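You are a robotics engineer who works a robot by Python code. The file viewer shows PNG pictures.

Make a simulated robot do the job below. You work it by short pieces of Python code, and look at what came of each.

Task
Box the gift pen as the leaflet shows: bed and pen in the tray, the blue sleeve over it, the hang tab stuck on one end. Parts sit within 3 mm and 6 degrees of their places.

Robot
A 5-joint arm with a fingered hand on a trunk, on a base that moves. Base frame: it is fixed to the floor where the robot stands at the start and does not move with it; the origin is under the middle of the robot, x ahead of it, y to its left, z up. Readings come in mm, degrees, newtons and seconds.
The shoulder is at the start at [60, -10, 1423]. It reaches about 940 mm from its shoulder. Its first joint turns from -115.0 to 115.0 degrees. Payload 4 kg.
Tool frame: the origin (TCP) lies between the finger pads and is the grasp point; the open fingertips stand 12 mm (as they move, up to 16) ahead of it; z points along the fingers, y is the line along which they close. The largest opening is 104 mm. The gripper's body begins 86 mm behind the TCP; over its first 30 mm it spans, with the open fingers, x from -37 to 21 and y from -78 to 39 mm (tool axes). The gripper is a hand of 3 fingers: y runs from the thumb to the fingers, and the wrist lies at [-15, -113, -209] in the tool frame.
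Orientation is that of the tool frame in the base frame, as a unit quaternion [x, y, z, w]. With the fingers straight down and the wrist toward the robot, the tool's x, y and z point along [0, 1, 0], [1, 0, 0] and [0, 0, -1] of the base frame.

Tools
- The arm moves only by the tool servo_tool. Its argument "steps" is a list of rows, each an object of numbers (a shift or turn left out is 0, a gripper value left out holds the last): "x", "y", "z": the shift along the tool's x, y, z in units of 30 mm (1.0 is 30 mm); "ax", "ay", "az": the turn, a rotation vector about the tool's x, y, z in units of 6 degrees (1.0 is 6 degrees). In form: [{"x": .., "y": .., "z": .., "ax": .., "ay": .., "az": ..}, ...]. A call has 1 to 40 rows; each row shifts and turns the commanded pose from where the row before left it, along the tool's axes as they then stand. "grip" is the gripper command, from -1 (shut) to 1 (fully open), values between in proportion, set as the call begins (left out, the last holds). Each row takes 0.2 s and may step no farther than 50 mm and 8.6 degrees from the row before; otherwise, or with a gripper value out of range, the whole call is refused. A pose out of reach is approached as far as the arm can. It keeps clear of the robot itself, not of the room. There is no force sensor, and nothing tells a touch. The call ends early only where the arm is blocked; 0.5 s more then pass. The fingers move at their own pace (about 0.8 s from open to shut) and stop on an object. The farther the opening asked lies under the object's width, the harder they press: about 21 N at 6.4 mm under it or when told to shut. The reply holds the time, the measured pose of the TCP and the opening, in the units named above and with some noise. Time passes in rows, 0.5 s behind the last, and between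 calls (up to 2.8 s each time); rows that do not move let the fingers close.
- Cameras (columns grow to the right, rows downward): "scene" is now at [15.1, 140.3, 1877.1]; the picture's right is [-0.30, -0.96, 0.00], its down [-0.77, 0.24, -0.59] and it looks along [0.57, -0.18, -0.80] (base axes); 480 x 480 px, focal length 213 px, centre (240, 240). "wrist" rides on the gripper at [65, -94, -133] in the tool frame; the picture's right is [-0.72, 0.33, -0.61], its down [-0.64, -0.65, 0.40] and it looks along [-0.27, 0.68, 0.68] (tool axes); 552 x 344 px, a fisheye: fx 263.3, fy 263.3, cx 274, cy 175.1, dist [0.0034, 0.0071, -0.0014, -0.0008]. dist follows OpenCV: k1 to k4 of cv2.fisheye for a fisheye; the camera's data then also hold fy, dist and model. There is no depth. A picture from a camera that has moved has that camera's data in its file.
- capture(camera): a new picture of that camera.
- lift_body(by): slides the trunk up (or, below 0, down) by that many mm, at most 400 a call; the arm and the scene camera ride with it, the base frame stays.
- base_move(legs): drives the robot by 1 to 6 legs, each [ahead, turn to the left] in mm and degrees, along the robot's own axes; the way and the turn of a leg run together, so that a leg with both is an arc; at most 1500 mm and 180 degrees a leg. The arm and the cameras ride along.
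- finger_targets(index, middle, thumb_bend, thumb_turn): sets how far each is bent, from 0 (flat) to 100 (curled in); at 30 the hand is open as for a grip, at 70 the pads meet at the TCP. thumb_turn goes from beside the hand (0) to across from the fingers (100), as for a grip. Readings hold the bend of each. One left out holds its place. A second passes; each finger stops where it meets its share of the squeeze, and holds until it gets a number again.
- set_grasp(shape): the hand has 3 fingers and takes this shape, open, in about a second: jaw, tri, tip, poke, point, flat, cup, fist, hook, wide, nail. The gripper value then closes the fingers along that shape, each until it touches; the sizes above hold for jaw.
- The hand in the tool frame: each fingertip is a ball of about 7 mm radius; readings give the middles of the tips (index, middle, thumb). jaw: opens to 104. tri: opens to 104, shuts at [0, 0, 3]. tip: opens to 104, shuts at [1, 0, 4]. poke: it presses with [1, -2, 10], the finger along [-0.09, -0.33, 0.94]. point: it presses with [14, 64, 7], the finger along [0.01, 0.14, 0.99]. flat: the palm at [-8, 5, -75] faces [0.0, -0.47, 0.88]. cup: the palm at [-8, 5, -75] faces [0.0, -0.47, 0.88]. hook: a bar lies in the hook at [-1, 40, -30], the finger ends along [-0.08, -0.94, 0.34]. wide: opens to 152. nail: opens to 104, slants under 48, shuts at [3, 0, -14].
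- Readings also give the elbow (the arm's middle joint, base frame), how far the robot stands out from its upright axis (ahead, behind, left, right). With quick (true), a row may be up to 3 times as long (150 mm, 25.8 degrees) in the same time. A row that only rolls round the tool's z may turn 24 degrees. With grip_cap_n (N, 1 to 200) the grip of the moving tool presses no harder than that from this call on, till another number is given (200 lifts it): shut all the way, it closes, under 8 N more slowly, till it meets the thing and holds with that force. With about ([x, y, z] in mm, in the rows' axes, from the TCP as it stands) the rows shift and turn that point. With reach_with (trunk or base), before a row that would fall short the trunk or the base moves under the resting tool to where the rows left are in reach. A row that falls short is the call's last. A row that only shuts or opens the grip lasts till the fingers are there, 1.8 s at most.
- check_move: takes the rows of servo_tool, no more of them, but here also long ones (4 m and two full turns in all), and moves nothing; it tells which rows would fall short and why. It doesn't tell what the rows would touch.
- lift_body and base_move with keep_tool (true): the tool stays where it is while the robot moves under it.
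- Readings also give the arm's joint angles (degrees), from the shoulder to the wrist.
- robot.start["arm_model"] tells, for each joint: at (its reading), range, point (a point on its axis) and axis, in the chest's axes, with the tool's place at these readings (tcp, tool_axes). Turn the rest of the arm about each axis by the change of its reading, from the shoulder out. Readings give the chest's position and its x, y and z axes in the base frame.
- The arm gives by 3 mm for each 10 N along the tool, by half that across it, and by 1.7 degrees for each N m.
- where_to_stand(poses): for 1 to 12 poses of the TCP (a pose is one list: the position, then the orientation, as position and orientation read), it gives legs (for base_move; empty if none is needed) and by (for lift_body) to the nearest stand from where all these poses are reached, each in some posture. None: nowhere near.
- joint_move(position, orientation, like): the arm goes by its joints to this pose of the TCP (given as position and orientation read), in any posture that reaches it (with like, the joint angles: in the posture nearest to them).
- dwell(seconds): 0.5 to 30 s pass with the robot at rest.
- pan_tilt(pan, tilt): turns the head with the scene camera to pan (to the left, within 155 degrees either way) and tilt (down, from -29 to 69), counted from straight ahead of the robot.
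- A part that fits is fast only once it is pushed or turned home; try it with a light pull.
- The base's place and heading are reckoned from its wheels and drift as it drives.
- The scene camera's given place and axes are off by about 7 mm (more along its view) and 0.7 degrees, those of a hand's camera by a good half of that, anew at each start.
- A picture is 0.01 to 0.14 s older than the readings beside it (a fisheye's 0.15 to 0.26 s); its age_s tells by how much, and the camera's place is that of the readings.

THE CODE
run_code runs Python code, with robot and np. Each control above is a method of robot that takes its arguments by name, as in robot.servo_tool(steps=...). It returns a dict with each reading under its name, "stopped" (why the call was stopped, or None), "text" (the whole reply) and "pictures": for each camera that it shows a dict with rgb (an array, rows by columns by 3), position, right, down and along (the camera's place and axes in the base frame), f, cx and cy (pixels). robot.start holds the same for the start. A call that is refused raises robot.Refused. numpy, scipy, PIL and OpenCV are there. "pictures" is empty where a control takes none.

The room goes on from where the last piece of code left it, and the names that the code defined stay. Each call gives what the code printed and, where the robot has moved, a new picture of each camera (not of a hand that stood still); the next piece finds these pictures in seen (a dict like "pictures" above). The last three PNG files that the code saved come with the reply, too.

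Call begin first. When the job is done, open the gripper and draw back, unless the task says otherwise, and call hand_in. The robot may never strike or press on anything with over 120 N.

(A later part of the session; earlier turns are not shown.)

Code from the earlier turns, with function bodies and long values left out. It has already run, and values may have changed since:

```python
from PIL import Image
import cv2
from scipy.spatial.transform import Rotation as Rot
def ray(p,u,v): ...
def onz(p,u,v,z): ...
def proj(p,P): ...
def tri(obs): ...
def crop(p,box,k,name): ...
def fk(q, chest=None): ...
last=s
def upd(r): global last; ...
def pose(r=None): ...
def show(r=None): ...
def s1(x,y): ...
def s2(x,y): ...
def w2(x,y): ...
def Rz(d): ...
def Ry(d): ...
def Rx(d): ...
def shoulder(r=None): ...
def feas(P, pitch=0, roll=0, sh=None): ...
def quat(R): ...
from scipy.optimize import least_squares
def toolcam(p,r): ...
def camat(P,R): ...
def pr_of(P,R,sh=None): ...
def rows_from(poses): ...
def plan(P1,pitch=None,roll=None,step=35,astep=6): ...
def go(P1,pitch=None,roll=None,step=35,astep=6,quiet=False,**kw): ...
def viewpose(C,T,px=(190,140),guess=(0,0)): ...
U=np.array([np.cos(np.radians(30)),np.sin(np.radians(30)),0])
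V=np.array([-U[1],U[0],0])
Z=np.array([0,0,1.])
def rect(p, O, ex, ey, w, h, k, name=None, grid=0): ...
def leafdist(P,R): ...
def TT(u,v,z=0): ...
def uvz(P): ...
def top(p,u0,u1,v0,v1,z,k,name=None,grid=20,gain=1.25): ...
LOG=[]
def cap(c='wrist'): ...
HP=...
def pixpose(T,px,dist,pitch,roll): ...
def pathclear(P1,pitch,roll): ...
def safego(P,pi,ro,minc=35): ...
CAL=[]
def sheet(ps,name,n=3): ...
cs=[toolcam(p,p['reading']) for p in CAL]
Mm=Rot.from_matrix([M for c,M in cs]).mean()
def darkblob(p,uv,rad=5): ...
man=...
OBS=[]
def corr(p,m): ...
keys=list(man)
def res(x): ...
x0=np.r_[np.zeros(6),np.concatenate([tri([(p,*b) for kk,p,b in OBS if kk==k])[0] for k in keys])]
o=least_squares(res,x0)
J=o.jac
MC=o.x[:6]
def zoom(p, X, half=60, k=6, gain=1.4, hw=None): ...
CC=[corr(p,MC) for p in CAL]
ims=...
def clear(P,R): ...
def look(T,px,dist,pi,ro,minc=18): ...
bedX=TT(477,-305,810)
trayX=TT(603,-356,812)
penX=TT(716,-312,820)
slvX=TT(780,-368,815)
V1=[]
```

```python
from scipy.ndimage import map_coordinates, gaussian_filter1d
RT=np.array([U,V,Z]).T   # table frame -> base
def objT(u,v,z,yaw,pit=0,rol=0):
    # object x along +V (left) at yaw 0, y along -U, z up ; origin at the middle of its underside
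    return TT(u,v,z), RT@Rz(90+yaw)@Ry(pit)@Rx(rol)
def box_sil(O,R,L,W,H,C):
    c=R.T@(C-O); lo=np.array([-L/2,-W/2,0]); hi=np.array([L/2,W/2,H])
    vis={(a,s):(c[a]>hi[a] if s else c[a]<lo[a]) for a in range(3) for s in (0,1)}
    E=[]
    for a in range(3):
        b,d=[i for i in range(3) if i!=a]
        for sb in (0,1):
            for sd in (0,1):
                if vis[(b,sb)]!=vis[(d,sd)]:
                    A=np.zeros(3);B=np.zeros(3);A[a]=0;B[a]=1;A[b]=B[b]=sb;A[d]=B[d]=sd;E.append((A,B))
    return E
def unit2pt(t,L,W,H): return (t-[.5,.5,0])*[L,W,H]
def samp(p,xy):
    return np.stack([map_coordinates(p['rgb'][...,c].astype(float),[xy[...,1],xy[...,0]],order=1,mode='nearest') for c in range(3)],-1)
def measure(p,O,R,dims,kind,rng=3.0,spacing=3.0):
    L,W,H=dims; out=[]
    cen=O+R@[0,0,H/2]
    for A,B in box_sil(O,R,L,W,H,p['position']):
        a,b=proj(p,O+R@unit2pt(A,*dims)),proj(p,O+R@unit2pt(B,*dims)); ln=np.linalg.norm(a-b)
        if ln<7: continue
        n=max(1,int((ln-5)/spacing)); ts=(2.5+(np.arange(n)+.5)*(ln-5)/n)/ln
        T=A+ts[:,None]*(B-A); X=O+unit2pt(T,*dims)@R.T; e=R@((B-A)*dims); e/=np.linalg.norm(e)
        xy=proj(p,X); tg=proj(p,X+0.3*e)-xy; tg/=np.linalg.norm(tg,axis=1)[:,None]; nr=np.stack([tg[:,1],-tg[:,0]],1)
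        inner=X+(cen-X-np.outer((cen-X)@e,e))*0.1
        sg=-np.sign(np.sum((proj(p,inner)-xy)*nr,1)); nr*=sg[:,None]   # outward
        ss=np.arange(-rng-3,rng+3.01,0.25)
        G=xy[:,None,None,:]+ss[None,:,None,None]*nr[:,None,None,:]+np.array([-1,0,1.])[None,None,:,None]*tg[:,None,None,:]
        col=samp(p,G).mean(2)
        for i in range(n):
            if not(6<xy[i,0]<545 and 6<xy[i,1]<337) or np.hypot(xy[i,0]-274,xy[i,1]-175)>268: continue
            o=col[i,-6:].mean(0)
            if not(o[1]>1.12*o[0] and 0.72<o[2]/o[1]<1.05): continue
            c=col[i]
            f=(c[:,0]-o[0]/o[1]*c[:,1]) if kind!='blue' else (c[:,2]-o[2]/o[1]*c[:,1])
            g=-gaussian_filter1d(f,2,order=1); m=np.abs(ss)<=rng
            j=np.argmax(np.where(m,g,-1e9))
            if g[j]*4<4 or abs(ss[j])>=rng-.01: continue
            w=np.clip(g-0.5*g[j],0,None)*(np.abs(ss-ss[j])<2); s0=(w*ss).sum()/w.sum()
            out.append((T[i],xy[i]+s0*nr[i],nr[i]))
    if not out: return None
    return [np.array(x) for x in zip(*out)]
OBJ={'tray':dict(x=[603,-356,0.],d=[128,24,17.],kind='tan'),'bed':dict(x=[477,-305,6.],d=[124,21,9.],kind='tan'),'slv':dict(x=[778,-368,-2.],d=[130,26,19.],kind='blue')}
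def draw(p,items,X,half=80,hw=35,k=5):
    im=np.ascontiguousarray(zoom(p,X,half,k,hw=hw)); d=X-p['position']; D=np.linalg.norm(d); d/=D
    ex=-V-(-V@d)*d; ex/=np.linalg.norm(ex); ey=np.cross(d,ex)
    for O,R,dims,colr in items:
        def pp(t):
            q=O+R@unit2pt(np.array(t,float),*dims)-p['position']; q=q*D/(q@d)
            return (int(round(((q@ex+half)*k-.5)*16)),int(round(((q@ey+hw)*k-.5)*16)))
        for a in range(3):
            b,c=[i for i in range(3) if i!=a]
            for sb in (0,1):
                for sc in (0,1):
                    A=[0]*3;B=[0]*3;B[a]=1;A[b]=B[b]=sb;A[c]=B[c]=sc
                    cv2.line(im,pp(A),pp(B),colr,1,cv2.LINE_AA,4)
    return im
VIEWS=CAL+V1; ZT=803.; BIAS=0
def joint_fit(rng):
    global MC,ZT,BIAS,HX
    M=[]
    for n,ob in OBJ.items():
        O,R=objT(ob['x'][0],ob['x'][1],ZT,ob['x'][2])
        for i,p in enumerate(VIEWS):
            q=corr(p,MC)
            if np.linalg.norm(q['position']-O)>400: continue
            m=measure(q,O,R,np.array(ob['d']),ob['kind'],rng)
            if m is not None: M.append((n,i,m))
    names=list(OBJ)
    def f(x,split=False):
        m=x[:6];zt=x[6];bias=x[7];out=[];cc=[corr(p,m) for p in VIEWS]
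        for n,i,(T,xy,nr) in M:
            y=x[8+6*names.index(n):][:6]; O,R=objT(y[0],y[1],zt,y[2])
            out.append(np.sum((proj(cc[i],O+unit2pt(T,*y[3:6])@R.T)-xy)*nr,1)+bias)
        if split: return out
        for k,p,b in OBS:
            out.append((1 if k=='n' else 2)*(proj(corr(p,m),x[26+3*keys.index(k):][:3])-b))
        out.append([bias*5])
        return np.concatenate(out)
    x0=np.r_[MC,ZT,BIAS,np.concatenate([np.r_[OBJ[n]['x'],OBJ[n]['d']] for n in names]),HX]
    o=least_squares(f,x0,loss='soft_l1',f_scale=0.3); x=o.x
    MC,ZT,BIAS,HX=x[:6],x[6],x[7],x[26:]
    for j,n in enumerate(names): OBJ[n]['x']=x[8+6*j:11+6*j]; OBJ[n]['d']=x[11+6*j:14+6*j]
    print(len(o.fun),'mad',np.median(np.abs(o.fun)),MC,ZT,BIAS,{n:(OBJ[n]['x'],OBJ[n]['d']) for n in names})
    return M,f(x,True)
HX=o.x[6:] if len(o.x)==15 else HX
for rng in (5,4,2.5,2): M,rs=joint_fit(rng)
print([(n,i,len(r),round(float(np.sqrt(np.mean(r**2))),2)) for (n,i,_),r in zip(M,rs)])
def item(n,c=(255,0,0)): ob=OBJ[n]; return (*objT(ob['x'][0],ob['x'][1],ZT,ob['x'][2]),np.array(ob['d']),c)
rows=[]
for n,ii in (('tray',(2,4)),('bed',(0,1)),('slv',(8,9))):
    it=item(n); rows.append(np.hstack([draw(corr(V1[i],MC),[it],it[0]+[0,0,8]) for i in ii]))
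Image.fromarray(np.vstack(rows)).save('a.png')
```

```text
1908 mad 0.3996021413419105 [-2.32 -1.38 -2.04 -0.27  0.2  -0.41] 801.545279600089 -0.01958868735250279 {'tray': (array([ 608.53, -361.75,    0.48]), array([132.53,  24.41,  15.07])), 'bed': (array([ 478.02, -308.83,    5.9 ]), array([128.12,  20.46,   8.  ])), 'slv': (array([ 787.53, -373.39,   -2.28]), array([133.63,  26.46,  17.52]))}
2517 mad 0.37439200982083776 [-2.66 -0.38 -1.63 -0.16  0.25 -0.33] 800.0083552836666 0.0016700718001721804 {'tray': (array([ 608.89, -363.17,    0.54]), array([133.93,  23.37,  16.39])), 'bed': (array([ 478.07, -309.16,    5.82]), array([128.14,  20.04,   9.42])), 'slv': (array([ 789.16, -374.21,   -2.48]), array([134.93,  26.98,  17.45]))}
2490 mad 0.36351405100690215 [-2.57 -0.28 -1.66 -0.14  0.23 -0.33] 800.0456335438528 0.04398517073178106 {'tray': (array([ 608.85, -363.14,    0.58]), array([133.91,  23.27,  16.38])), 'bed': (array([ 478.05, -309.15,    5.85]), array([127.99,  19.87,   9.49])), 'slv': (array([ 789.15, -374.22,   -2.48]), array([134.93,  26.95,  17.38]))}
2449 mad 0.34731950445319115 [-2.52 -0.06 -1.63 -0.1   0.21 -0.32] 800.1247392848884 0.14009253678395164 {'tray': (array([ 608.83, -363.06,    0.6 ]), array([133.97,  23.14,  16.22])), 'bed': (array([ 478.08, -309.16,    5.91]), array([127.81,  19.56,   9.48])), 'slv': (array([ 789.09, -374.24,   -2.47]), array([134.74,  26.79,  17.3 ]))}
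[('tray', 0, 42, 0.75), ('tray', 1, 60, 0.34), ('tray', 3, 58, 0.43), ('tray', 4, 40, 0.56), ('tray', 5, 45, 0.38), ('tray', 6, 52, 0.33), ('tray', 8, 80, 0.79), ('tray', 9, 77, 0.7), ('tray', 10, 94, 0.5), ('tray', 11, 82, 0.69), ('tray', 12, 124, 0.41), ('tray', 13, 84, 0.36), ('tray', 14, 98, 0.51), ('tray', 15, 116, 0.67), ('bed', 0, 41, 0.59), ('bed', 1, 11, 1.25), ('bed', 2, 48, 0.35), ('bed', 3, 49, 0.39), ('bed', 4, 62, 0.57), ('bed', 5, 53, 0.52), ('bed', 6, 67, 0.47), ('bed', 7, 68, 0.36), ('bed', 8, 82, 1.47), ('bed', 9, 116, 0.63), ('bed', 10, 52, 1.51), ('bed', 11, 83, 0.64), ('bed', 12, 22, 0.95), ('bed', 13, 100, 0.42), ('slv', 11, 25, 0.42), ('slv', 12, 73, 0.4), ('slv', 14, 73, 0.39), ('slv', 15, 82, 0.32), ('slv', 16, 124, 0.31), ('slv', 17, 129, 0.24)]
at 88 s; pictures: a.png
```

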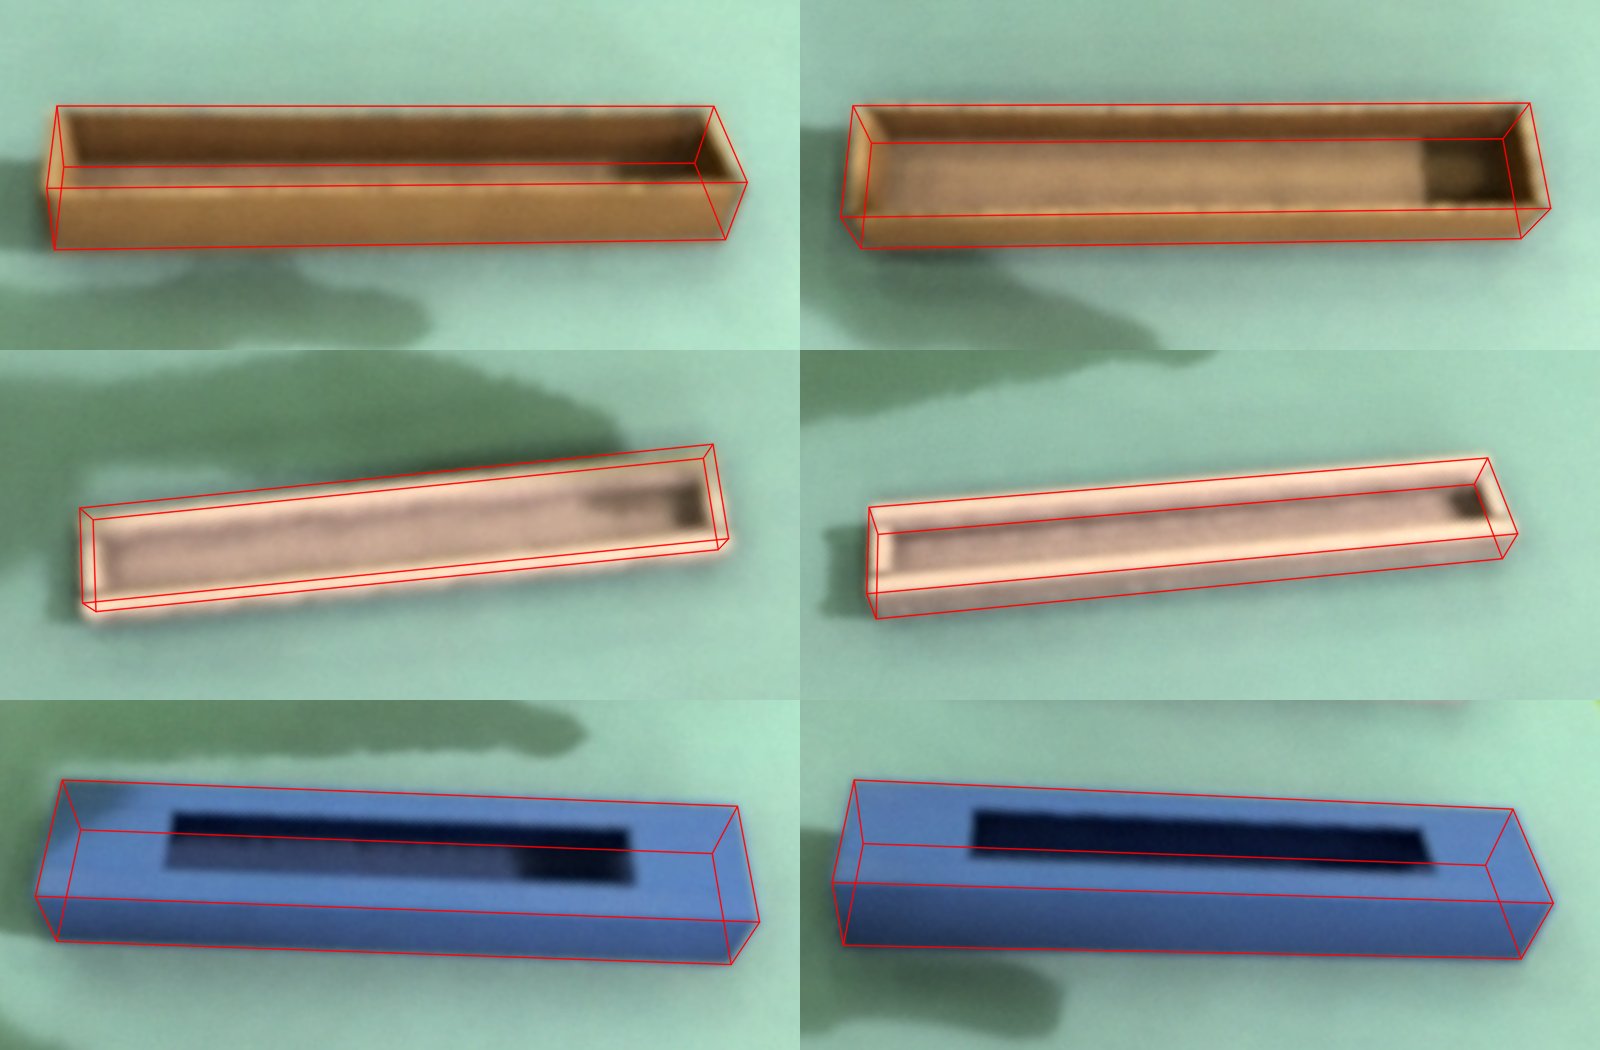

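```python
from scipy.sparse import lil_matrix
DV=np.zeros((len(VIEWS),6)); BI=np.zeros(3)
def joint_fit2(rng,sp=0.5,sr=0.1):
    global MC,ZT,BI,HX,DV
    M=[]; names=list(OBJ); nv=len(VIEWS)
    for n,ob in OBJ.items():
        O,R=objT(ob['x'][0],ob['x'][1],ZT,ob['x'][2])
        for i,p in enumerate(VIEWS):
            q=corr(p,MC+DV[i])
            if np.linalg.norm(q['position']-O)>420: continue
            m=measure(q,O,R,np.array(ob['d']),ob['kind'],rng)
            if m is not None: M.append((n,i,m))
    def f(x,split=False):
        m=x[:6];zt=x[6];out=[];dv=x[37:].reshape(-1,6);cc=[corr(p,m+dv[i]) for i,p in enumerate(VIEWS)]
        for n,i,(T,xy,nr) in M:
            j=names.index(n); y=x[10+6*j:][:6]; O,R=objT(y[0],y[1],zt,y[2])
            out.append(np.sum((proj(cc[i],O+unit2pt(T,*y[3:6])@R.T)-xy)*nr,1)+x[7+j])
        if split: return out
        out=[np.sign(r)*np.sqrt(2*0.16*(np.sqrt(1+r**2/0.16)-1))/0.6 for r in out]
        for k,p,b in OBS:
            ii=[i for i,q in enumerate(VIEWS) if q is p]
            if ii: out.append((proj(cc[ii[0]],x[28+3*keys.index(k):][:3])-b)/(0.5 if k=='n' else 0.2))
        out.append(x[7:10]/0.3); out.append((dv/[sp,sp,sp,sr,sr,sr]).ravel())
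        return np.concatenate(out)
    x0=np.r_[MC,ZT,BI,np.concatenate([np.r_[OBJ[n]['x'],OBJ[n]['d']] for n in names]),HX,DV.ravel()]
    o=least_squares(f,x0,max_nfev=12); x=o.x
    MC,ZT,BI,HX,DV=x[:6],x[6],x[7:10],x[28:37],x[37:].reshape(-1,6)
    for j,n in enumerate(names): OBJ[n]['x']=x[10+6*j:13+6*j]; OBJ[n]['d']=x[13+6*j:16+6*j]
    sd=np.sqrt(np.diag(np.linalg.inv(o.jac.T@o.jac)))
    print(MC,ZT,BI,{n:(OBJ[n]['x'],OBJ[n]['d']) for n in names}); print('sd',sd[:28])
    return M,f(x,True)
for rng in (2.5,2): M,rs=joint_fit2(rng)
print([(n,i,len(r),round(float(np.sqrt(np.mean(r**2))),2)) for (n,i,_),r in zip(M,rs)])
for i,p in enumerate(VIEWS):
    Mx=np.array([p['right'],p['down'],p['along']]).T
    print(i,RT.T@Mx@DV[i,:3],RT.T@Mx@DV[i,3:],p['reading']['robot x, y, heading'],toolcam(p,p['reading'])[0],p['age_s'])
```

```text
[-3.18 -1.66 -1.18 -0.22  0.25 -0.48] 799.763971470996 [ 0.26 -0.23 -0.19] {'tray': (array([ 609.78, -362.31,    0.64]), array([133.45,  22.98,  16.11])), 'bed': (array([ 478.93, -308.58,    6.08]), array([128.89,  20.82,   8.88])), 'slv': (array([ 789.34, -373.37,   -2.39]), array([134.64,  26.57,  18.3 ]))}
sd [0.44 0.45 0.51 0.06 0.06 0.08 0.57 0.09 0.12 0.13 0.43 0.4  0.09 0.31 0.19 0.21 0.4  0.39 0.09 0.34 0.28 0.24 0.63 0.5  0.13 0.45 0.24 0.36]
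[-3.27 -1.62 -1.28 -0.21  0.27 -0.47] 799.8389499614673 [ 0.27 -0.35 -0.23] {'tray': (array([ 609.73, -362.26,    0.63]), array([133.44,  22.96,  16.08])), 'bed': (array([ 478.87, -308.51,    6.08]), array([129.12,  21.12,   8.81])), 'slv': (array([ 789.3 , -373.36,   -2.4 ]), array([134.72,  26.7 ,  18.25]))}
sd [0.43 0.44 0.51 0.06 0.06 0.08 0.57 0.09 0.11 0.13 0.43 0.4  0.09 0.31 0.19 0.21 0.4  0.38 0.09 0.33 0.24 0.24 0.63 0.5  0.13 0.45 0.25 0.35]
[('tray', 0, 42, 0.25), ('tray', 1, 60, 0.24), ('tray', 3, 60, 0.41), ('tray', 4, 43, 0.53), ('tray', 5, 46, 0.4), ('tray', 6, 51, 0.3), ('tray', 7, 56, 0.21), ('tray', 8, 80, 0.28), ('tray', 9, 77, 0.39), ('tray', 10, 94, 0.28), ('tray', 11, 84, 0.33), ('tray', 12, 123, 0.34), ('tray', 13, 83, 0.29), ('tray', 14, 99, 0.37), ('tray', 15, 115, 0.61), ('bed', 0, 41, 0.3), ('bed', 1, 15, 0.23), ('bed', 2, 49, 0.39), ('bed', 3, 51, 0.42), ('bed', 4, 64, 0.18), ('bed', 5, 54, 0.25), ('bed', 6, 68, 0.23), ('bed', 7, 68, 0.27), ('bed', 8, 97, 0.19), ('bed', 9, 114, 0.17), ('bed', 10, 83, 0.14), ('bed', 11, 86, 0.84), ('bed', 12, 23, 0.14), ('bed', 13, 100, 0.14), ('slv', 10, 39, 0.22), ('slv', 11, 23, 0.21), ('slv', 12, 73, 0.25), ('slv', 14, 73, 0.2), ('slv', 15, 82, 0.17), ('slv', 16, 123, 0.14), ('slv', 17, 130, 0.11)]
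0 [-0.15  0.12  1.1 ] [-0.07 -0.04  0.05] [124.1, -237.6, 29.4] [  66.62  -94.68 -131.23] 0.211
1 [-0.51  0.13  0.59] [-0.02  0.01  0.02] [124.1, -237.6, 29.4] [  66.06  -94.51 -132.01] 0.205
2 [ 0.05 -0.48 -0.17] [-0.18 -0.02  0.09] [124.1, -237.6, 29.4] [  67.23  -93.87 -132.35] 0.181
3 [-0.57  0.57  0.45] [0.03 0.01 0.09] [124.1, -237.6, 29.4] [  65.46  -95.34 -131.4 ] 0.2
4 [ 0.35 -0.09 -1.49] [ 0.07 -0.02 -0.05] [124.1, -237.6, 29.4] [  64.81  -94.8  -132.95] 0.183
5 [-0.59  0.18  0.74] [0.06 0.   0.01] [124.1, -237.6, 29.4] [  65.57  -93.13 -132.05] 0.191
6 [ 0.28 -0.57 -0.68] [-0.08 -0.06  0.12] [124.1, -237.6, 29.4] [  66.9   -93.05 -133.08] 0.213
7 [-0.03 -0.05  0.21] [-0.02 -0.05  0.02] [124.1, -237.6, 29.4] [  65.96  -95.22 -131.82] 0.184
8 [ 0.94  0.09 -0.  ] [ 0.08 -0.1  -0.1 ] [124.1, -237.6, 29.4] [  63.93  -96.32 -132.36] 0.21
9 [-0.74  0.26  0.11] [ 0.    0.06 -0.04] [124.1, -237.6, 29.4] [  65.85  -94.38 -131.93] 0.187
10 [ 1.61 -0.11 -0.48] [ 0.06  0.12 -0.07] [124.1, -237.6, 29.4] [  65.97  -96.66 -134.34] 0.195
11 [-0.42  0.11  0.12] [ 0.03 -0.02 -0.11] [124.1, -237.6, 29.4] [  65.19  -94.6  -131.68] 0.206
12 [-0.09  0.42  0.1 ] [ 0.01 -0.17 -0.06] [124.1, -237.6, 29.4] [  66.26  -94.39 -132.94] 0.185
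13 [-0.43 -0.03  0.04] [ 0.02  0.   -0.01] [124.1, -237.6, 29.4] [  65.16  -96.79 -132.38] 0.184
14 [-0.05 -0.59 -0.68] [-0.02  0.01  0.03] [124.1, -237.6, 29.4] [  65.    -95.65 -132.66] 0.194
15 [ 0.24  0.12 -0.  ] [ 0.07 -0.03 -0.03] [124.1, -237.6, 29.4] [  64.71  -94.68 -131.68] 0.206
16 [-0.29 -0.06 -0.07] [0.   0.04 0.  ] [124.1, -237.6, 29.4] [  65.41  -94.44 -134.29] 0.213
17 [ 0.4  -0.03  0.1 ] [-0.   -0.05  0.01] [124.1, -237.6, 29.4] [  65.1   -93.63 -134.77] 0.191
at 88 s; pictures: none, as the robot has not moved
```

```python
go(TT(740,-450,930),0,0)
mouth=TT(786.5,-440.6,809)
V2=[]
P=TT(735,-600,850)
R=feas(P,0,35); print(uvz(camat(P,R)['position']),proj(camat(P,R),mouth),clear(P,R))
if safego(P+[0,0,70],0,35,15) and safego(P,0,35,15): V2=[cap() for i in range(3)]
Image.fromarray(zoom([corr(p,MC) for p in V2],mouth,30,14,gain=1.8)).save('a.png')
```

```text
t 90.3 stop None P [868.1 -19.8 932.3] x [-0.244, 0.97, -0.004] y [0.97, 0.244, 0.001] z [0.002, -0.004, -1.0] gap 103.8 q [15.5, 59.6, 0.0, 70.9, 0.0, 12.5, -0.3] base [124.1, -237.6, 29.4] chest z 1203.9
[ 702.42 -523.88 1004.47] [ 47.6  265.02] 26.118219891956187
at 94 s; pictures: scene, wrist, a.png
```

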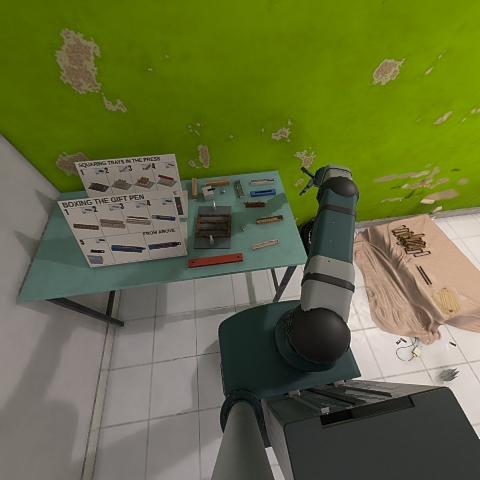

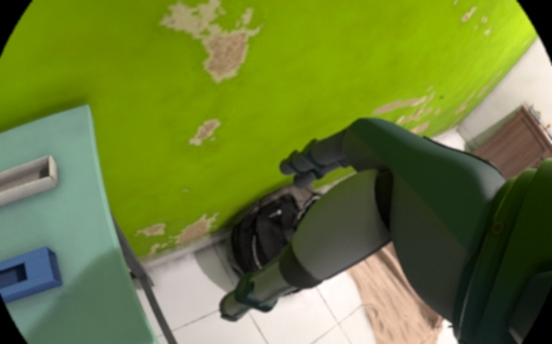

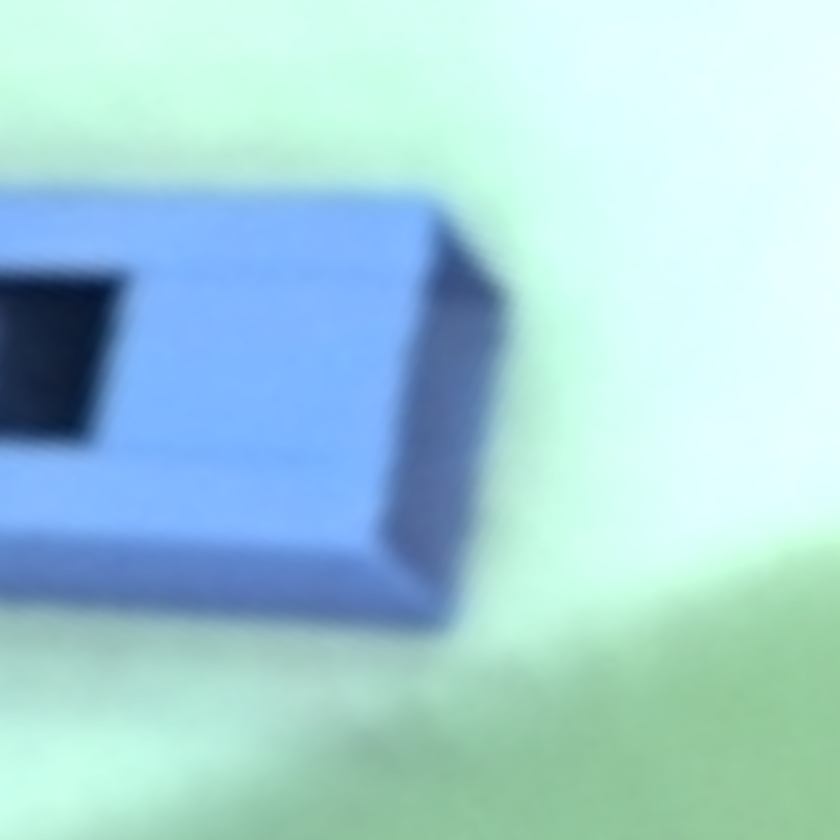

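```python
go(TT(735,-600,920),0,35,quiet=True); go(TT(560,-380,920),0,0)
cs=[toolcam(p,p['reading']) for p in CAL+V1+V2[:1]]
C_T=np.mean([c for c,M in cs],0); CR_T=Rot.from_matrix([M for c,M in cs]).mean().as_matrix(); print(C_T)
def campose(p):
    M=np.array([p['right'],p['down'],p['along']]).T; u_,_,vt=np.linalg.svd(M); R=(u_@vt)@CR_T.T
    return np.array(p['position'])-R@C_T,R
def fkpose(r):
    T=fk(r['joint angles']); Rc=np.array(r['chest axes']).T
    return np.array(r['chest position'])+Rc@T[:3,3],Rc@T[:3,:3]
def rep(tag=''):
    p=cap(); P,R=campose(p); print(tag,'read',uvz(last['position']),'cam',uvz(P),'fk',uvz(fkpose(last)[0]),'z',RT.T@R[:,2]*57.3,last['joint angles'],last['chest position'])
    return p
rep()
for i in range(3):
    upd(robot.servo_tool(steps=[{}])); rep('zero')
for d in (1,1,1,-1,-1,-1):
    upd(robot.servo_tool(steps=[{'y':d/30}])); rep('y%d'%d)
for d in (20,-20):
    upd(robot.servo_tool(steps=[{'z':d/30}])); rep('z%d'%d)
for g in (0,-0.3,-0.5,-0.6,-0.7,-0.8,-0.3):
    upd(robot.servo_tool(steps=[{}],grip=g)); print(g,last['finger_gap'],last['fingertips'],last['bend'])
```

```text
t 97.4 stop None P [673.5 -53.  922.3] x [-0.276, 0.961, -0.005] y [0.961, 0.276, 0.004] z [0.005, -0.004, -1.0] gap 103.8 q [13.8, 38.5, 0.0, 119.2, 0.0, -14.9, -0.5] base [124.1, -237.6, 29.4] chest z 1203.9
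[  65.55  -94.76 -132.53]
 read [ 556.77 -382.65  922.3 ] cam [ 557.41 -382.72  921.95] fk [ 557.58 -384.02  923.45] z [ -0.02  -0.26 -57.3 ] [13.8, 38.5, 0.0, 119.2, 0.0, -14.9, -0.5] [122.2, -238.8, 1203.9]
zero read [ 556.05 -382.7   922.3 ] cam [ 558.1  -380.93  921.11] fk [ 557.15 -382.75  922.32] z [ -0.03  -0.11 -57.3 ] [13.7, 38.6, 0.0, 119.2, 0.0, -14.8, -0.2] [122.3, -238.8, 1203.9]
zero read [ 555.96 -382.65  922.3 ] cam [ 558.19 -380.89  921.08] fk [ 557.12 -382.61  922.33] z [ -0.04  -0.1  -57.3 ] [13.7, 38.6, 0.0, 119.2, 0.0, -14.8, -0.2] [122.2, -238.7, 1203.9]
zero read [ 555.96 -382.65  922.3 ] cam [ 558.1  -380.85  921.08] fk [ 557.14 -382.62  922.39] z [ -0.04  -0.1  -57.3 ] [13.7, 38.6, 0.0, 119.2, 0.0, -14.8, -0.2] [122.2, -238.7, 1203.9]
y1 read [ 558.54 -382.98  921.1 ] cam [ 559.36 -381.1   920.76] fk [ 558.95 -383.11  922.7 ] z [  0.01  -0.05 -57.3 ] [13.7, 38.7, 0.0, 118.9, 0.0, -14.7, -0.2] [122.2, -238.7, 1203.9]
y1 read [ 560.11 -381.46  921.7 ] cam [ 560.77 -381.51  919.82] fk [ 559.54 -383.26  922.38] z [ -0.04  -0.07 -57.3 ] [13.7, 38.8, 0.0, 118.7, 0.0, -14.5, -0.2] [122.2, -238.7, 1203.9]
y1 read [ 560.11 -381.46  921.8 ] cam [ 560.82 -381.52  919.95] fk [ 559.89 -383.35  922.63] z [ -0.02  -0.07 -57.3 ] [13.7, 38.8, 0.0, 118.7, 0.0, -14.6, -0.2] [122.2, -238.7, 1203.9]
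y-1 read [ 557.69 -382.26  921.6 ] cam [ 558.68 -383.26  920.58] fk [ 558.25 -383.91  921.83] z [ -0.03  -0.16 -57.3 ] [13.8, 38.8, 0.0, 118.9, 0.0, -14.7, -0.3] [122.2, -238.7, 1203.9]
y-1 read [ 557.69 -382.26  921.5 ] cam [ 558.74 -383.31  920.55] fk [ 558.29 -383.86  921.84] z [ -0.04  -0.16 -57.3 ] [13.8, 38.8, 0.0, 118.9, 0.0, -14.7, -0.2] [122.2, -238.7, 1203.9]
y-1 read [ 557.25 -382.81  921.4 ] cam [ 558.11 -381.56  921.05] fk [ 557.34 -383.64  921.98] z [ -0.05  -0.09 -57.3 ] [13.8, 38.7, 0.0, 119.1, 0.0, -14.8, -0.2] [122.2, -238.7, 1203.9]
z20 read [ 556.12 -381.58  901.3 ] cam [ 557.15 -380.85  901.71] fk [ 556.42 -382.49  901.63] z [ -0.05  -0.14 -57.3 ] [13.7, 41.8, 0.0, 118.4, 0.0, -17.1, -0.2] [122.0, -238.8, 1203.9]
z-20 read [ 558.08 -383.18  922.  ] cam [ 557.13 -383.11  920.89] fk [ 556.69 -383.53  922.12] z [  0.08  -0.2  -57.3 ] [13.8, 38.6, 0.0, 119.3, 0.0, -15.0, -0.3] [122.2, -238.7, 1203.8]
0 50.7 [[6.0, 31.8, 4.1], [-10.8, 32.7, 3.3], [-0.3, -31.9, 3.2]] [51.0, 50.0, 50.0, 100.0]
-0.3 34.3 [[5.6, 24.2, 4.1], [-11.1, 25.0, 4.7], [0.5, -24.7, 3.1]] [56.0, 57.0, 57.0, 100.0]
-0.5 24.6 [[6.1, 19.0, 3.3], [-11.4, 19.7, 4.0], [0.9, -19.8, 3.3]] [60.0, 60.0, 60.0, 100.0]
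-0.6 22.6 [[5.8, 15.7, 3.4], [-11.1, 18.2, 3.0], [0.0, -15.1, 2.0]] [64.0, 62.0, 62.0, 100.0]
-0.7 14.1 [[5.9, 14.2, 4.0], [-11.0, 14.6, 3.3], [-0.3, -15.0, 3.4]] [64.0, 64.0, 65.0, 100.0]
-0.8 11.1 [[5.2, 12.4, 3.3], [-11.2, 11.9, 4.0], [0.3, -9.8, 1.3]] [67.0, 67.0, 65.0, 100.0]
-0.3 37.6 [[5.6, 26.1, 4.2], [-10.8, 25.2, 3.8], [0.3, -26.3, 2.6]] [56.0, 56.0, 55.0, 100.0]
at 111 s; pictures: scene, wrist
```

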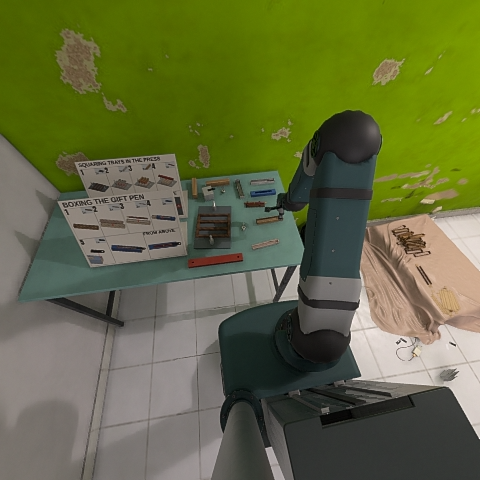

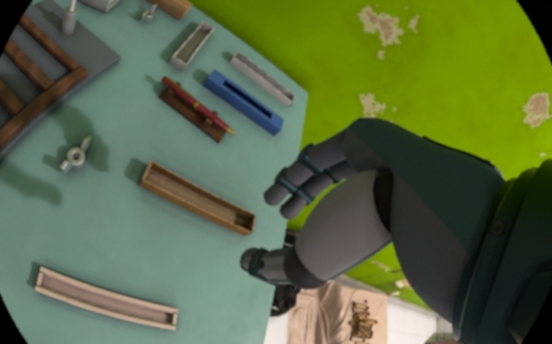

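```python
def three(p):
    return [pose(p['reading']),campose(p),fkpose(p['reading'])]
D=[]
for i,p in enumerate(VIEWS):
    q=corr(p,DV[i]); Pv,Rv=campose(q)
    X=Pv+Rv@[60,0,60]
    D.append([RT.T@((P+R@[60,0,60])-X) for P,R in three(p)])
D=np.array(D); print('mean',D.mean(0)); print('sd',D.std(0)); print('fused sd',D.mean(1).std(0), 'read+fk',D[:,[0,2]].mean(1).std(0))
dd=np.array([[RT.T@(a[0]-b[0]) for a,b in ((t[0],t[1]),(t[0],t[2]),(t[1],t[2]))] for t in map(three,VIEWS)]); print(dd.mean(0),dd.std(0))
dr=np.array([[np.degrees(Rot.from_matrix(a[1].T@b[1]).as_rotvec()) for a,b in ((t[0],t[1]),(t[0],t[2]),(t[1],t[2]))] for t in map(three,VIEWS)]); print(dr.mean(0),dr.std(0))
```

```text
mean [[ 0.21 -0.46  0.18]
 [-0.07 -0.03 -0.  ]
 [-0.04 -1.87  0.99]]
sd [[0.85 0.75 0.97]
 [0.61 0.43 0.6 ]
 [0.6  0.57 0.52]]
fused sd [0.52 0.4  0.57] read+fk [0.67 0.58 0.71]
[[ 0.27 -0.43  0.18]
 [ 0.27  1.41 -0.81]
 [ 0.    1.84 -0.98]] [[0.89 0.85 1.02]
 [0.54 0.66 0.63]
 [0.86 0.73 0.62]]
[[-0.   -0.    0.  ]
 [-0.01  0.01 -0.  ]
 [-0.01  0.01 -0.  ]] [[0.08 0.06 0.08]
 [0.07 0.06 0.07]
 [0.07 0.06 0.06]]
at 111 s; pictures: none, as the robot has not moved
```

```python
def baseuv():
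    b=last['robot x, y, heading']; x=uvz([b[0],b[1],0]); return np.array([x[0],x[1],b[2]-30])
go(TT(540,-300,960),0,0,quiet=True)
b=baseuv(); print(b)
tu,tv=-120,-381
back=230; a=np.radians(b[2]); p1=b[:2]-back*np.array([np.cos(a),np.sin(a)]); d=np.array([tu,tv])-p1; h=np.degrees(np.arctan2(d[1],d[0]))
upd(robot.base_move(legs=[[-back,0],[0,float(h-b[2])],[float(np.linalg.norm(d)),0],[0,float(-h)]])); show(); print(baseuv(),uvz(shoulder()))
```

```text
[ -11.33 -267.82   -0.6 ]
t 119.2 stop None P [ 590.  -158.3  953.1] x [-0.377, 0.926, -0.001] y [0.926, 0.377, 0.006] z [0.006, 0.001, -1.0] gap 37.6 q [7.0, 31.6, 0.0, 125.5, 0.0, -14.3, -0.2] base [81.2, -386.0, 29.1] chest z 1202.7
[-122.68 -374.89   -0.9 ] [ -62.21 -376.92 1202.69]
at 119 s; pictures: scene, wrist
```

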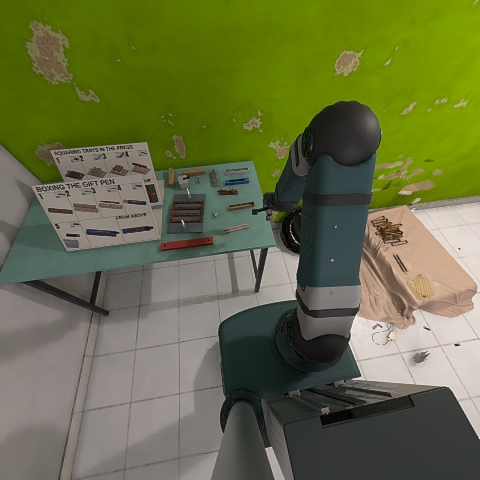

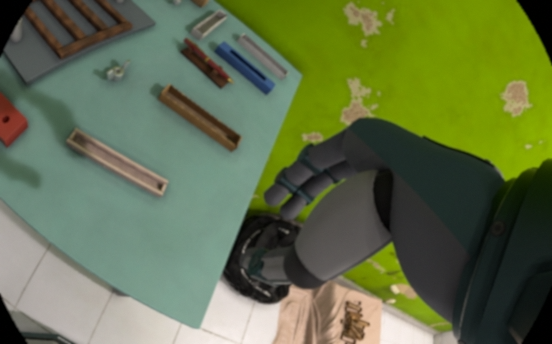

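```python
CMD=None
def anchor(P=None,pitch=None,roll=None):
    global CMD,PR
    P0,R=pose(); p0,r0=pr_of(P0,R)
    P=P0 if P is None else np.asarray(P,float); PR=[p0 if pitch is None else pitch, r0 if roll is None else roll]
    R=feas(P,*PR)
    upd(robot.joint_move(position=P.tolist(),orientation=quat(R),like=last['joint angles'])); CMD=(P,R)
def plan(P1,pitch=None,roll=None,step=35,astep=6):
    P0,Ra=CMD; p0,r0=PR; P1=np.asarray(P1,float)
    pitch=p0 if pitch is None else pitch; roll=r0 if roll is None else roll
    n=max(1,int(np.ceil(np.linalg.norm(P1-P0)/step-1e-6)))
    while True:
        ps=[(P0,Ra)]
        for i in range(1,n+1):
            t=i/n; P=P0+(P1-P0)*t
            ps.append((P,feas(P,p0+(pitch-p0)*t,r0+(roll-r0)*t)))
        rows=rows_from(ps)
        if max(np.linalg.norm([w['ax'],w['ay'],w['az']])*6 for w in rows)<=astep or n>200: break
        n+=1
    plan.end=(ps[-1],[pitch,roll])
    return rows
def go(P1,pitch=None,roll=None,step=35,astep=6,quiet=True,hold=1,**kw):
    global CMD,PR
    rows=plan(P1,pitch,roll,step,astep)+[{}]*hold; end=plan.end
    for i in range(0,len(rows),40):
        r=upd(robot.servo_tool(steps=rows[i:i+40],**kw))
        if r['stopped']: CMD=None; show(); raise RuntimeError('STOPPED '+str(r['stopped'])+r['text'])
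    CMD,PR=end
    e=np.linalg.norm(pose()[0]-CMD[0])
    if e>4.5: print('!! off by',uvz(pose()[0]-CMD[0]))
    if not quiet: show()
    return r
def cap(c='wrist'):
    p=robot.capture(camera=c)['pictures'][c]
    if c=='wrist': p['reading']=last; p['cmd']=CMD; LOG.append(p)
    return p
def cmp(p):
    P,R=p['cmd']; print('cmd',uvz(P),' d read/cam/fk',*[RT.T@(a[0]-P) for a in three(p)],'rot',np.mean([np.degrees(Rot.from_matrix(R.T@a[1]).as_rotvec()) for a in three(p)],0))
anchor(TT(440,-410,940),0,0)
V3=[]
for P,pi,ro in [((440,-410,940),0,0),((440,-400,890),0,0),((480,-380,870),0,0),((520,-400,890),0,-20),((560,-440,880),0,0),((610,-440,865),0,0),((610,-420,890),20,0),((580,-420,900),-10,20),((520,-380,900),20,-15),((440,-410,940),0,0)]:
    go(TT(*P),pi,ro,hold=2); p=cap(); cmp(p); V3.append(p)
sheet(V3[1:],'a.png')
```

```text
cmd [ 440. -410.  940.]  d read/cam/fk [0.9  0.26 0.1 ] [0.82 1.4  0.02] [0.56 0.02 0.18] rot [-0.15  0.02  0.06]
cmd [ 440. -400.  890.]  d read/cam/fk [ 1.09 -0.62 -0.1 ] [ 0.66 -0.79  0.46] [ 0.72 -0.17 -1.18] rot [0.02 0.02 0.14]
cmd [ 480. -380.  870.]  d read/cam/fk [-0.08  1.65 -0.1 ] [0.32 1.64 0.27] [-0.53  1.42 -0.9 ] rot [ 0.12  0.07 -0.12]
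cmd [ 520. -400.  890.]  d read/cam/fk [-0.36  1.84 -0.2 ] [ 0.1   1.39 -0.67] [-0.56  1.05 -0.53] rot [-0.04 -0.   -0.12]
cmd [ 560. -440.  880.]  d read/cam/fk [0.35 1.36 0.3 ] [0.29 2.34 0.48] [-0.26  1.09 -0.43] rot [ 0.15  0.09 -0.04]
cmd [ 610. -440.  865.]  d read/cam/fk [-0.9   1.39  0.2 ] [0.13 2.39 0.6 ] [-0.65  0.87  0.24] rot [ 0.19  0.03 -0.05]
cmd [ 610. -420.  890.]  d read/cam/fk [0.27 1.61 0.6 ] [0.48 1.44 0.52] [-0.99  1.   -0.33] rot [-0.18 -0.1  -0.12]
cmd [ 580. -420.  900.]  d read/cam/fk [-0.16 -0.68 -0.5 ] [0.15 0.32 0.73] [-0.96 -1.15 -0.66] rot [-0.12 -0.04 -0.11]
cmd [ 520. -380.  900.]  d read/cam/fk [-0.82  1.04 -0.8 ] [-0.68  0.34 -0.59] [-1.23  0.64 -0.95] rot [ 0.13 -0.05 -0.13]
cmd [ 440. -410.  940.]  d read/cam/fk [-0.18 -2.01  1.4 ] [-0.4  -0.26  0.05] [-0.01 -0.9  -0.25] rot [ 0.09 -0.04  0.01]
at 135 s; pictures: scene, wrist, a.png
```

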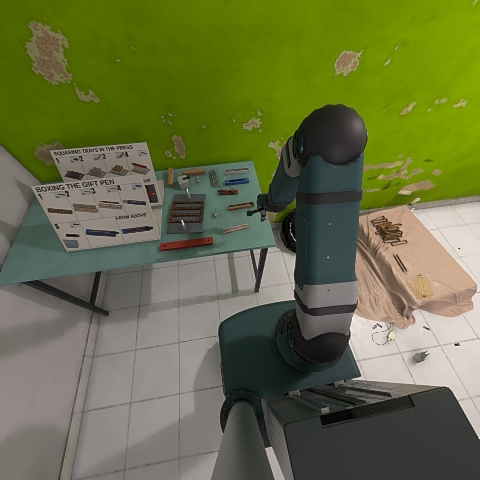

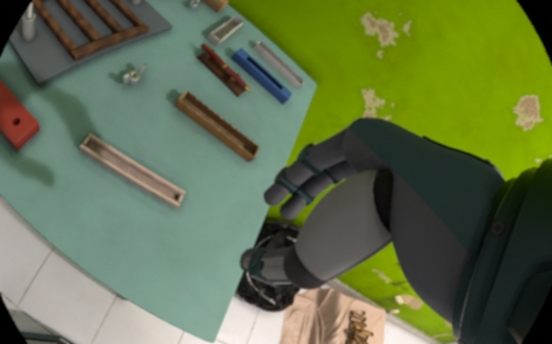

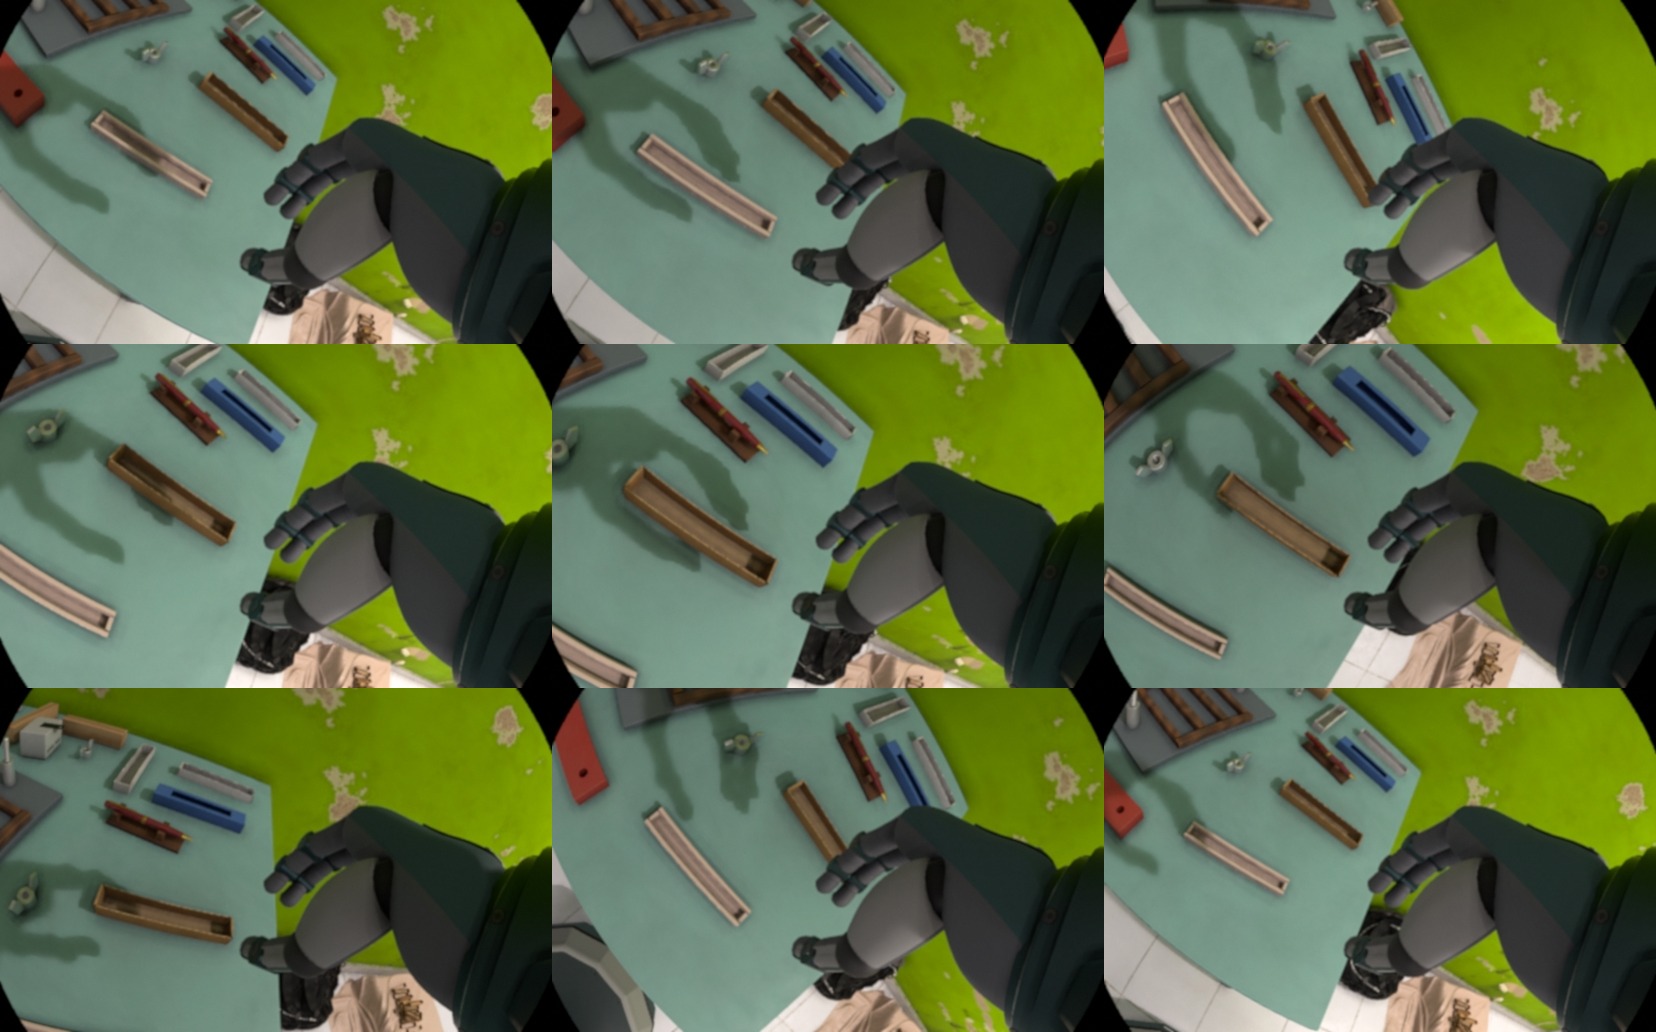

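```python
def standkey(p): r=p['reading']; return (tuple(np.round(r['robot x, y, heading'],0)),round(r['chest position'][2]/5))
def fused(p):
    t=three(p); key=standkey(p)
    same=[q for q in LOG if 'reading' in q and np.abs(np.array(q['reading']['chest position'])-p['reading']['chest position']).max()<0.6]
    ds=[]; seenq=set()
    for q in same+[p]:
        kq=tuple(np.round(q['position'],0))
        if kq in seenq: continue
        seenq.add(kq); a=three(q); ds.append(0.55*a[1][0]+0.45*a[0][0]-a[2][0])
    off=np.sum(ds,0)/(len(ds)+0.7)
    P=0.2*t[0][0]+0.25*t[1][0]+0.55*(t[2][0]+off)
    R=Rot.from_matrix([x[1] for x in t]).mean(weights=[.25,.3,.45]).as_matrix()
    return P,R
def cam(p,mc=None):
    q=camat(*fused(p)); q['rgb']=p['rgb']; return corr(q,MC if mc is None else mc)
BIASN={'tray':BI[0],'bed':BI[1],'slv':BI[2]}
def locate(n,cams,x0=None,free=(0,1,3),rngs=(6,4,2.5,2),verbose=True,z0=None):
    # x = u,v,z,yaw,pitch,roll
    ob=OBJ[n]; dims=np.array(ob['d'])
    x=np.array(x0 if x0 is not None else [ob['x'][0],ob['x'][1],ZT,ob['x'][2],0,0],float); free=list(free)
    for rng in rngs:
        O,R=objT(*x); M=[(c,measure(c,O,R,dims,ob['kind'],rng)) for c in cams]; M=[(c,m) for c,m in M if m is not None]
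        def f(y):
            xx=x.copy(); xx[free]=y; O,R=objT(*xx)
            return np.concatenate([np.sum((proj(c,O+unit2pt(T,*dims)@R.T)-xy)*nr,1)+BIASN[n] for c,(T,xy,nr) in M])
        o=least_squares(f,x[free],loss='soft_l1',f_scale=0.3); x[free]=o.x
    if verbose: print(n,x,'n',len(o.fun),'mad %.2f'%np.median(np.abs(o.fun)))
    return x
C3=[cam(p) for p in V3]
xb=locate('bed',C3,rngs=(10,8,6,4,2.5,2)); xt=locate('tray',C3,rngs=(10,8,6,4,2.5,2))
xb=locate('bed',C3,xb,free=(0,1,2,3)); xt=locate('tray',C3,xt,free=(0,1,2,3))
xb[2]=xt[2]=ZT
for c in C3:
    try: locate('bed',[c],xb)
    except Exception as e: print(e)
for c in C3: locate('tray',[c],xt)
```

```text
bed [ 483.35 -302.85  799.84    6.17    0.      0.  ] n 561 mad 0.37
tray [ 614.18 -355.93  799.84    0.83    0.      0.  ] n 765 mad 0.33
bed [ 483.05 -302.86  800.63    6.22    0.      0.  ] n 578 mad 0.34
tray [ 613.94 -355.93  800.26    0.85    0.      0.  ] n 765 mad 0.32
bed [ 484.22 -302.53  799.84    6.18    0.      0.  ] n 67 mad 0.10
bed [ 483.02 -302.47  799.84    6.23    0.      0.  ] n 91 mad 0.17
bed [ 483.55 -301.56  799.84    6.22    0.      0.  ] n 108 mad 0.10
bed [ 483.11 -303.49  799.84    6.17    0.      0.  ] n 105 mad 0.12
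bed [ 483.55 -303.6   799.84    6.09    0.      0.  ] n 78 mad 0.14
bed [ 482.26 -302.59  799.84    5.89    0.      0.  ] n 17 mad 0.02
bed [ 480.93 -303.03  799.84    6.71    0.      0.  ] n 72 mad 0.64
need at least one array to concatenate
bed [ 479.94 -303.09  799.84    6.39    0.      0.  ] n 98 mad 0.17
bed [ 483.21 -303.12  799.84    6.23    0.      0.  ] n 69 mad 0.08
tray [ 615.48 -355.8   799.84    0.97    0.      0.  ] n 64 mad 0.15
tray [ 614.61 -355.63  799.84    0.73    0.      0.  ] n 69 mad 0.13
tray [ 614.65 -354.68  799.84    0.68    0.      0.  ] n 67 mad 0.21
tray [ 613.81 -356.19  799.84    0.71    0.      0.  ] n 76 mad 0.11
tray [ 614.11 -356.82  799.84    1.04    0.      0.  ] n 100 mad 0.19
tray [ 613.83 -355.72  799.84    0.78    0.      0.  ] n 120 mad 0.21
tray [ 614.19 -355.61  799.84    0.9     0.      0.  ] n 102 mad 0.24
tray [ 614.56 -355.99  799.84    0.65    0.      0.  ] n 98 mad 0.17
tray [ 610.26 -355.27  799.84    0.85    0.      0.  ] n 56 mad 0.08
tray [ 614.   -356.2   799.84    0.71    0.      0.  ] n 64 mad 0.11
at 135 s; pictures: none, as the robot has not moved
```

```python
go(TT(580,-420,900),-10,20); go(TT(520,-380,900),20,-15,hold=2)
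for i in range(5):
    p=cap(); cmp(p); print(last['t'],last['chest position'],last['chest axes'][2],p['age_s']); locate('bed',[cam(p)],xb)
    upd(robot.dwell(seconds=0.5))
print([(q['reading']['chest position'],q['reading']['chest axes'][2]) for q in V3])
```

```text
cmd [ 520. -380.  900.]  d read/cam/fk [ 0.68 -0.75 -1.2 ] [ 0.33  0.12 -0.96] [ 0.4  -0.49 -1.52] rot [ 0.17  0.03 -0.05]
138.5 [82.1, -386.4, 1202.7] [0.0001, 0.0, 1.0] 0.183
bed [ 482.13 -302.97  799.84    6.15    0.      0.  ] n 98 mad 0.15
cmd [ 520. -380.  900.]  d read/cam/fk [ 0.73 -0.67 -1.2 ] [ 0.44  0.27 -0.94] [ 0.24 -0.36 -1.46] rot [0.15 0.12 0.05]
139.0 [81.9, -386.4, 1202.7] [0.0, 0.0001, 1.0] 0.195
bed [ 482.18 -302.72  799.84    6.09    0.      0.  ] n 98 mad 0.15
cmd [ 520. -380.  900.]  d read/cam/fk [ 0.   -0.13 -0.2 ] [ 0.08  1.37 -1.21] [ 0.07 -0.32 -1.01] rot [0.15 0.04 0.  ]
139.5 [82.0, -386.3, 1202.7] [0.0, 0.0001, 1.0] 0.207
bed [ 481.77 -302.5   799.84    6.17    0.      0.  ] n 98 mad 0.12
cmd [ 520. -380.  900.]  d read/cam/fk [ 0.09 -0.18 -0.2 ] [ 0.1   1.37 -1.2 ] [ 0.02 -0.41 -1.01] rot [0.08 0.07 0.03]
140.0 [82.0, -386.4, 1202.7] [0.0, 0.0001, 1.0] 0.186
bed [ 481.78 -302.47  799.84    6.1     0.      0.  ] n 98 mad 0.14
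cmd [ 520. -380.  900.]  d read/cam/fk [ 0.09 -0.18 -0.2 ] [ 0.09  1.37 -1.2 ] [ 0.02 -0.41 -1.01] rot [0.08 0.07 0.03]
140.6 [82.0, -386.4, 1202.7] [0.0, 0.0001, 1.0] 0.199
bed [ 481.81 -302.47  799.84    6.11    0.      0.  ] n 98 mad 0.14
[([82.0, -386.4, 1202.7], [0.0, 0.0001, 1.0]), ([81.9, -386.4, 1202.7], [-0.0001, 0.0, 1.0]), ([81.9, -386.5, 1202.7], [-0.0001, -0.0001, 1.0]), ([82.0, -386.4, 1202.7], [0.0001, 0.0001, 1.0]), ([82.1, -386.4, 1202.7], [0.0001, 0.0001, 1.0]), ([81.8, -386.5, 1202.7], [-0.0002, 0.0, 1.0]), ([81.7, -386.5, 1202.7], [-0.0002, -0.0001, 1.0]), ([82.1, -386.4, 1202.7], [0.0001, 0.0001, 1.0]), ([81.9, -386.5, 1202.7], [0.0, -0.0001, 1.0]), ([82.1, -386.4, 1202.7], [0.0001, 0.0001, 1.0])]
at 141 s; pictures: scene, wrist
```

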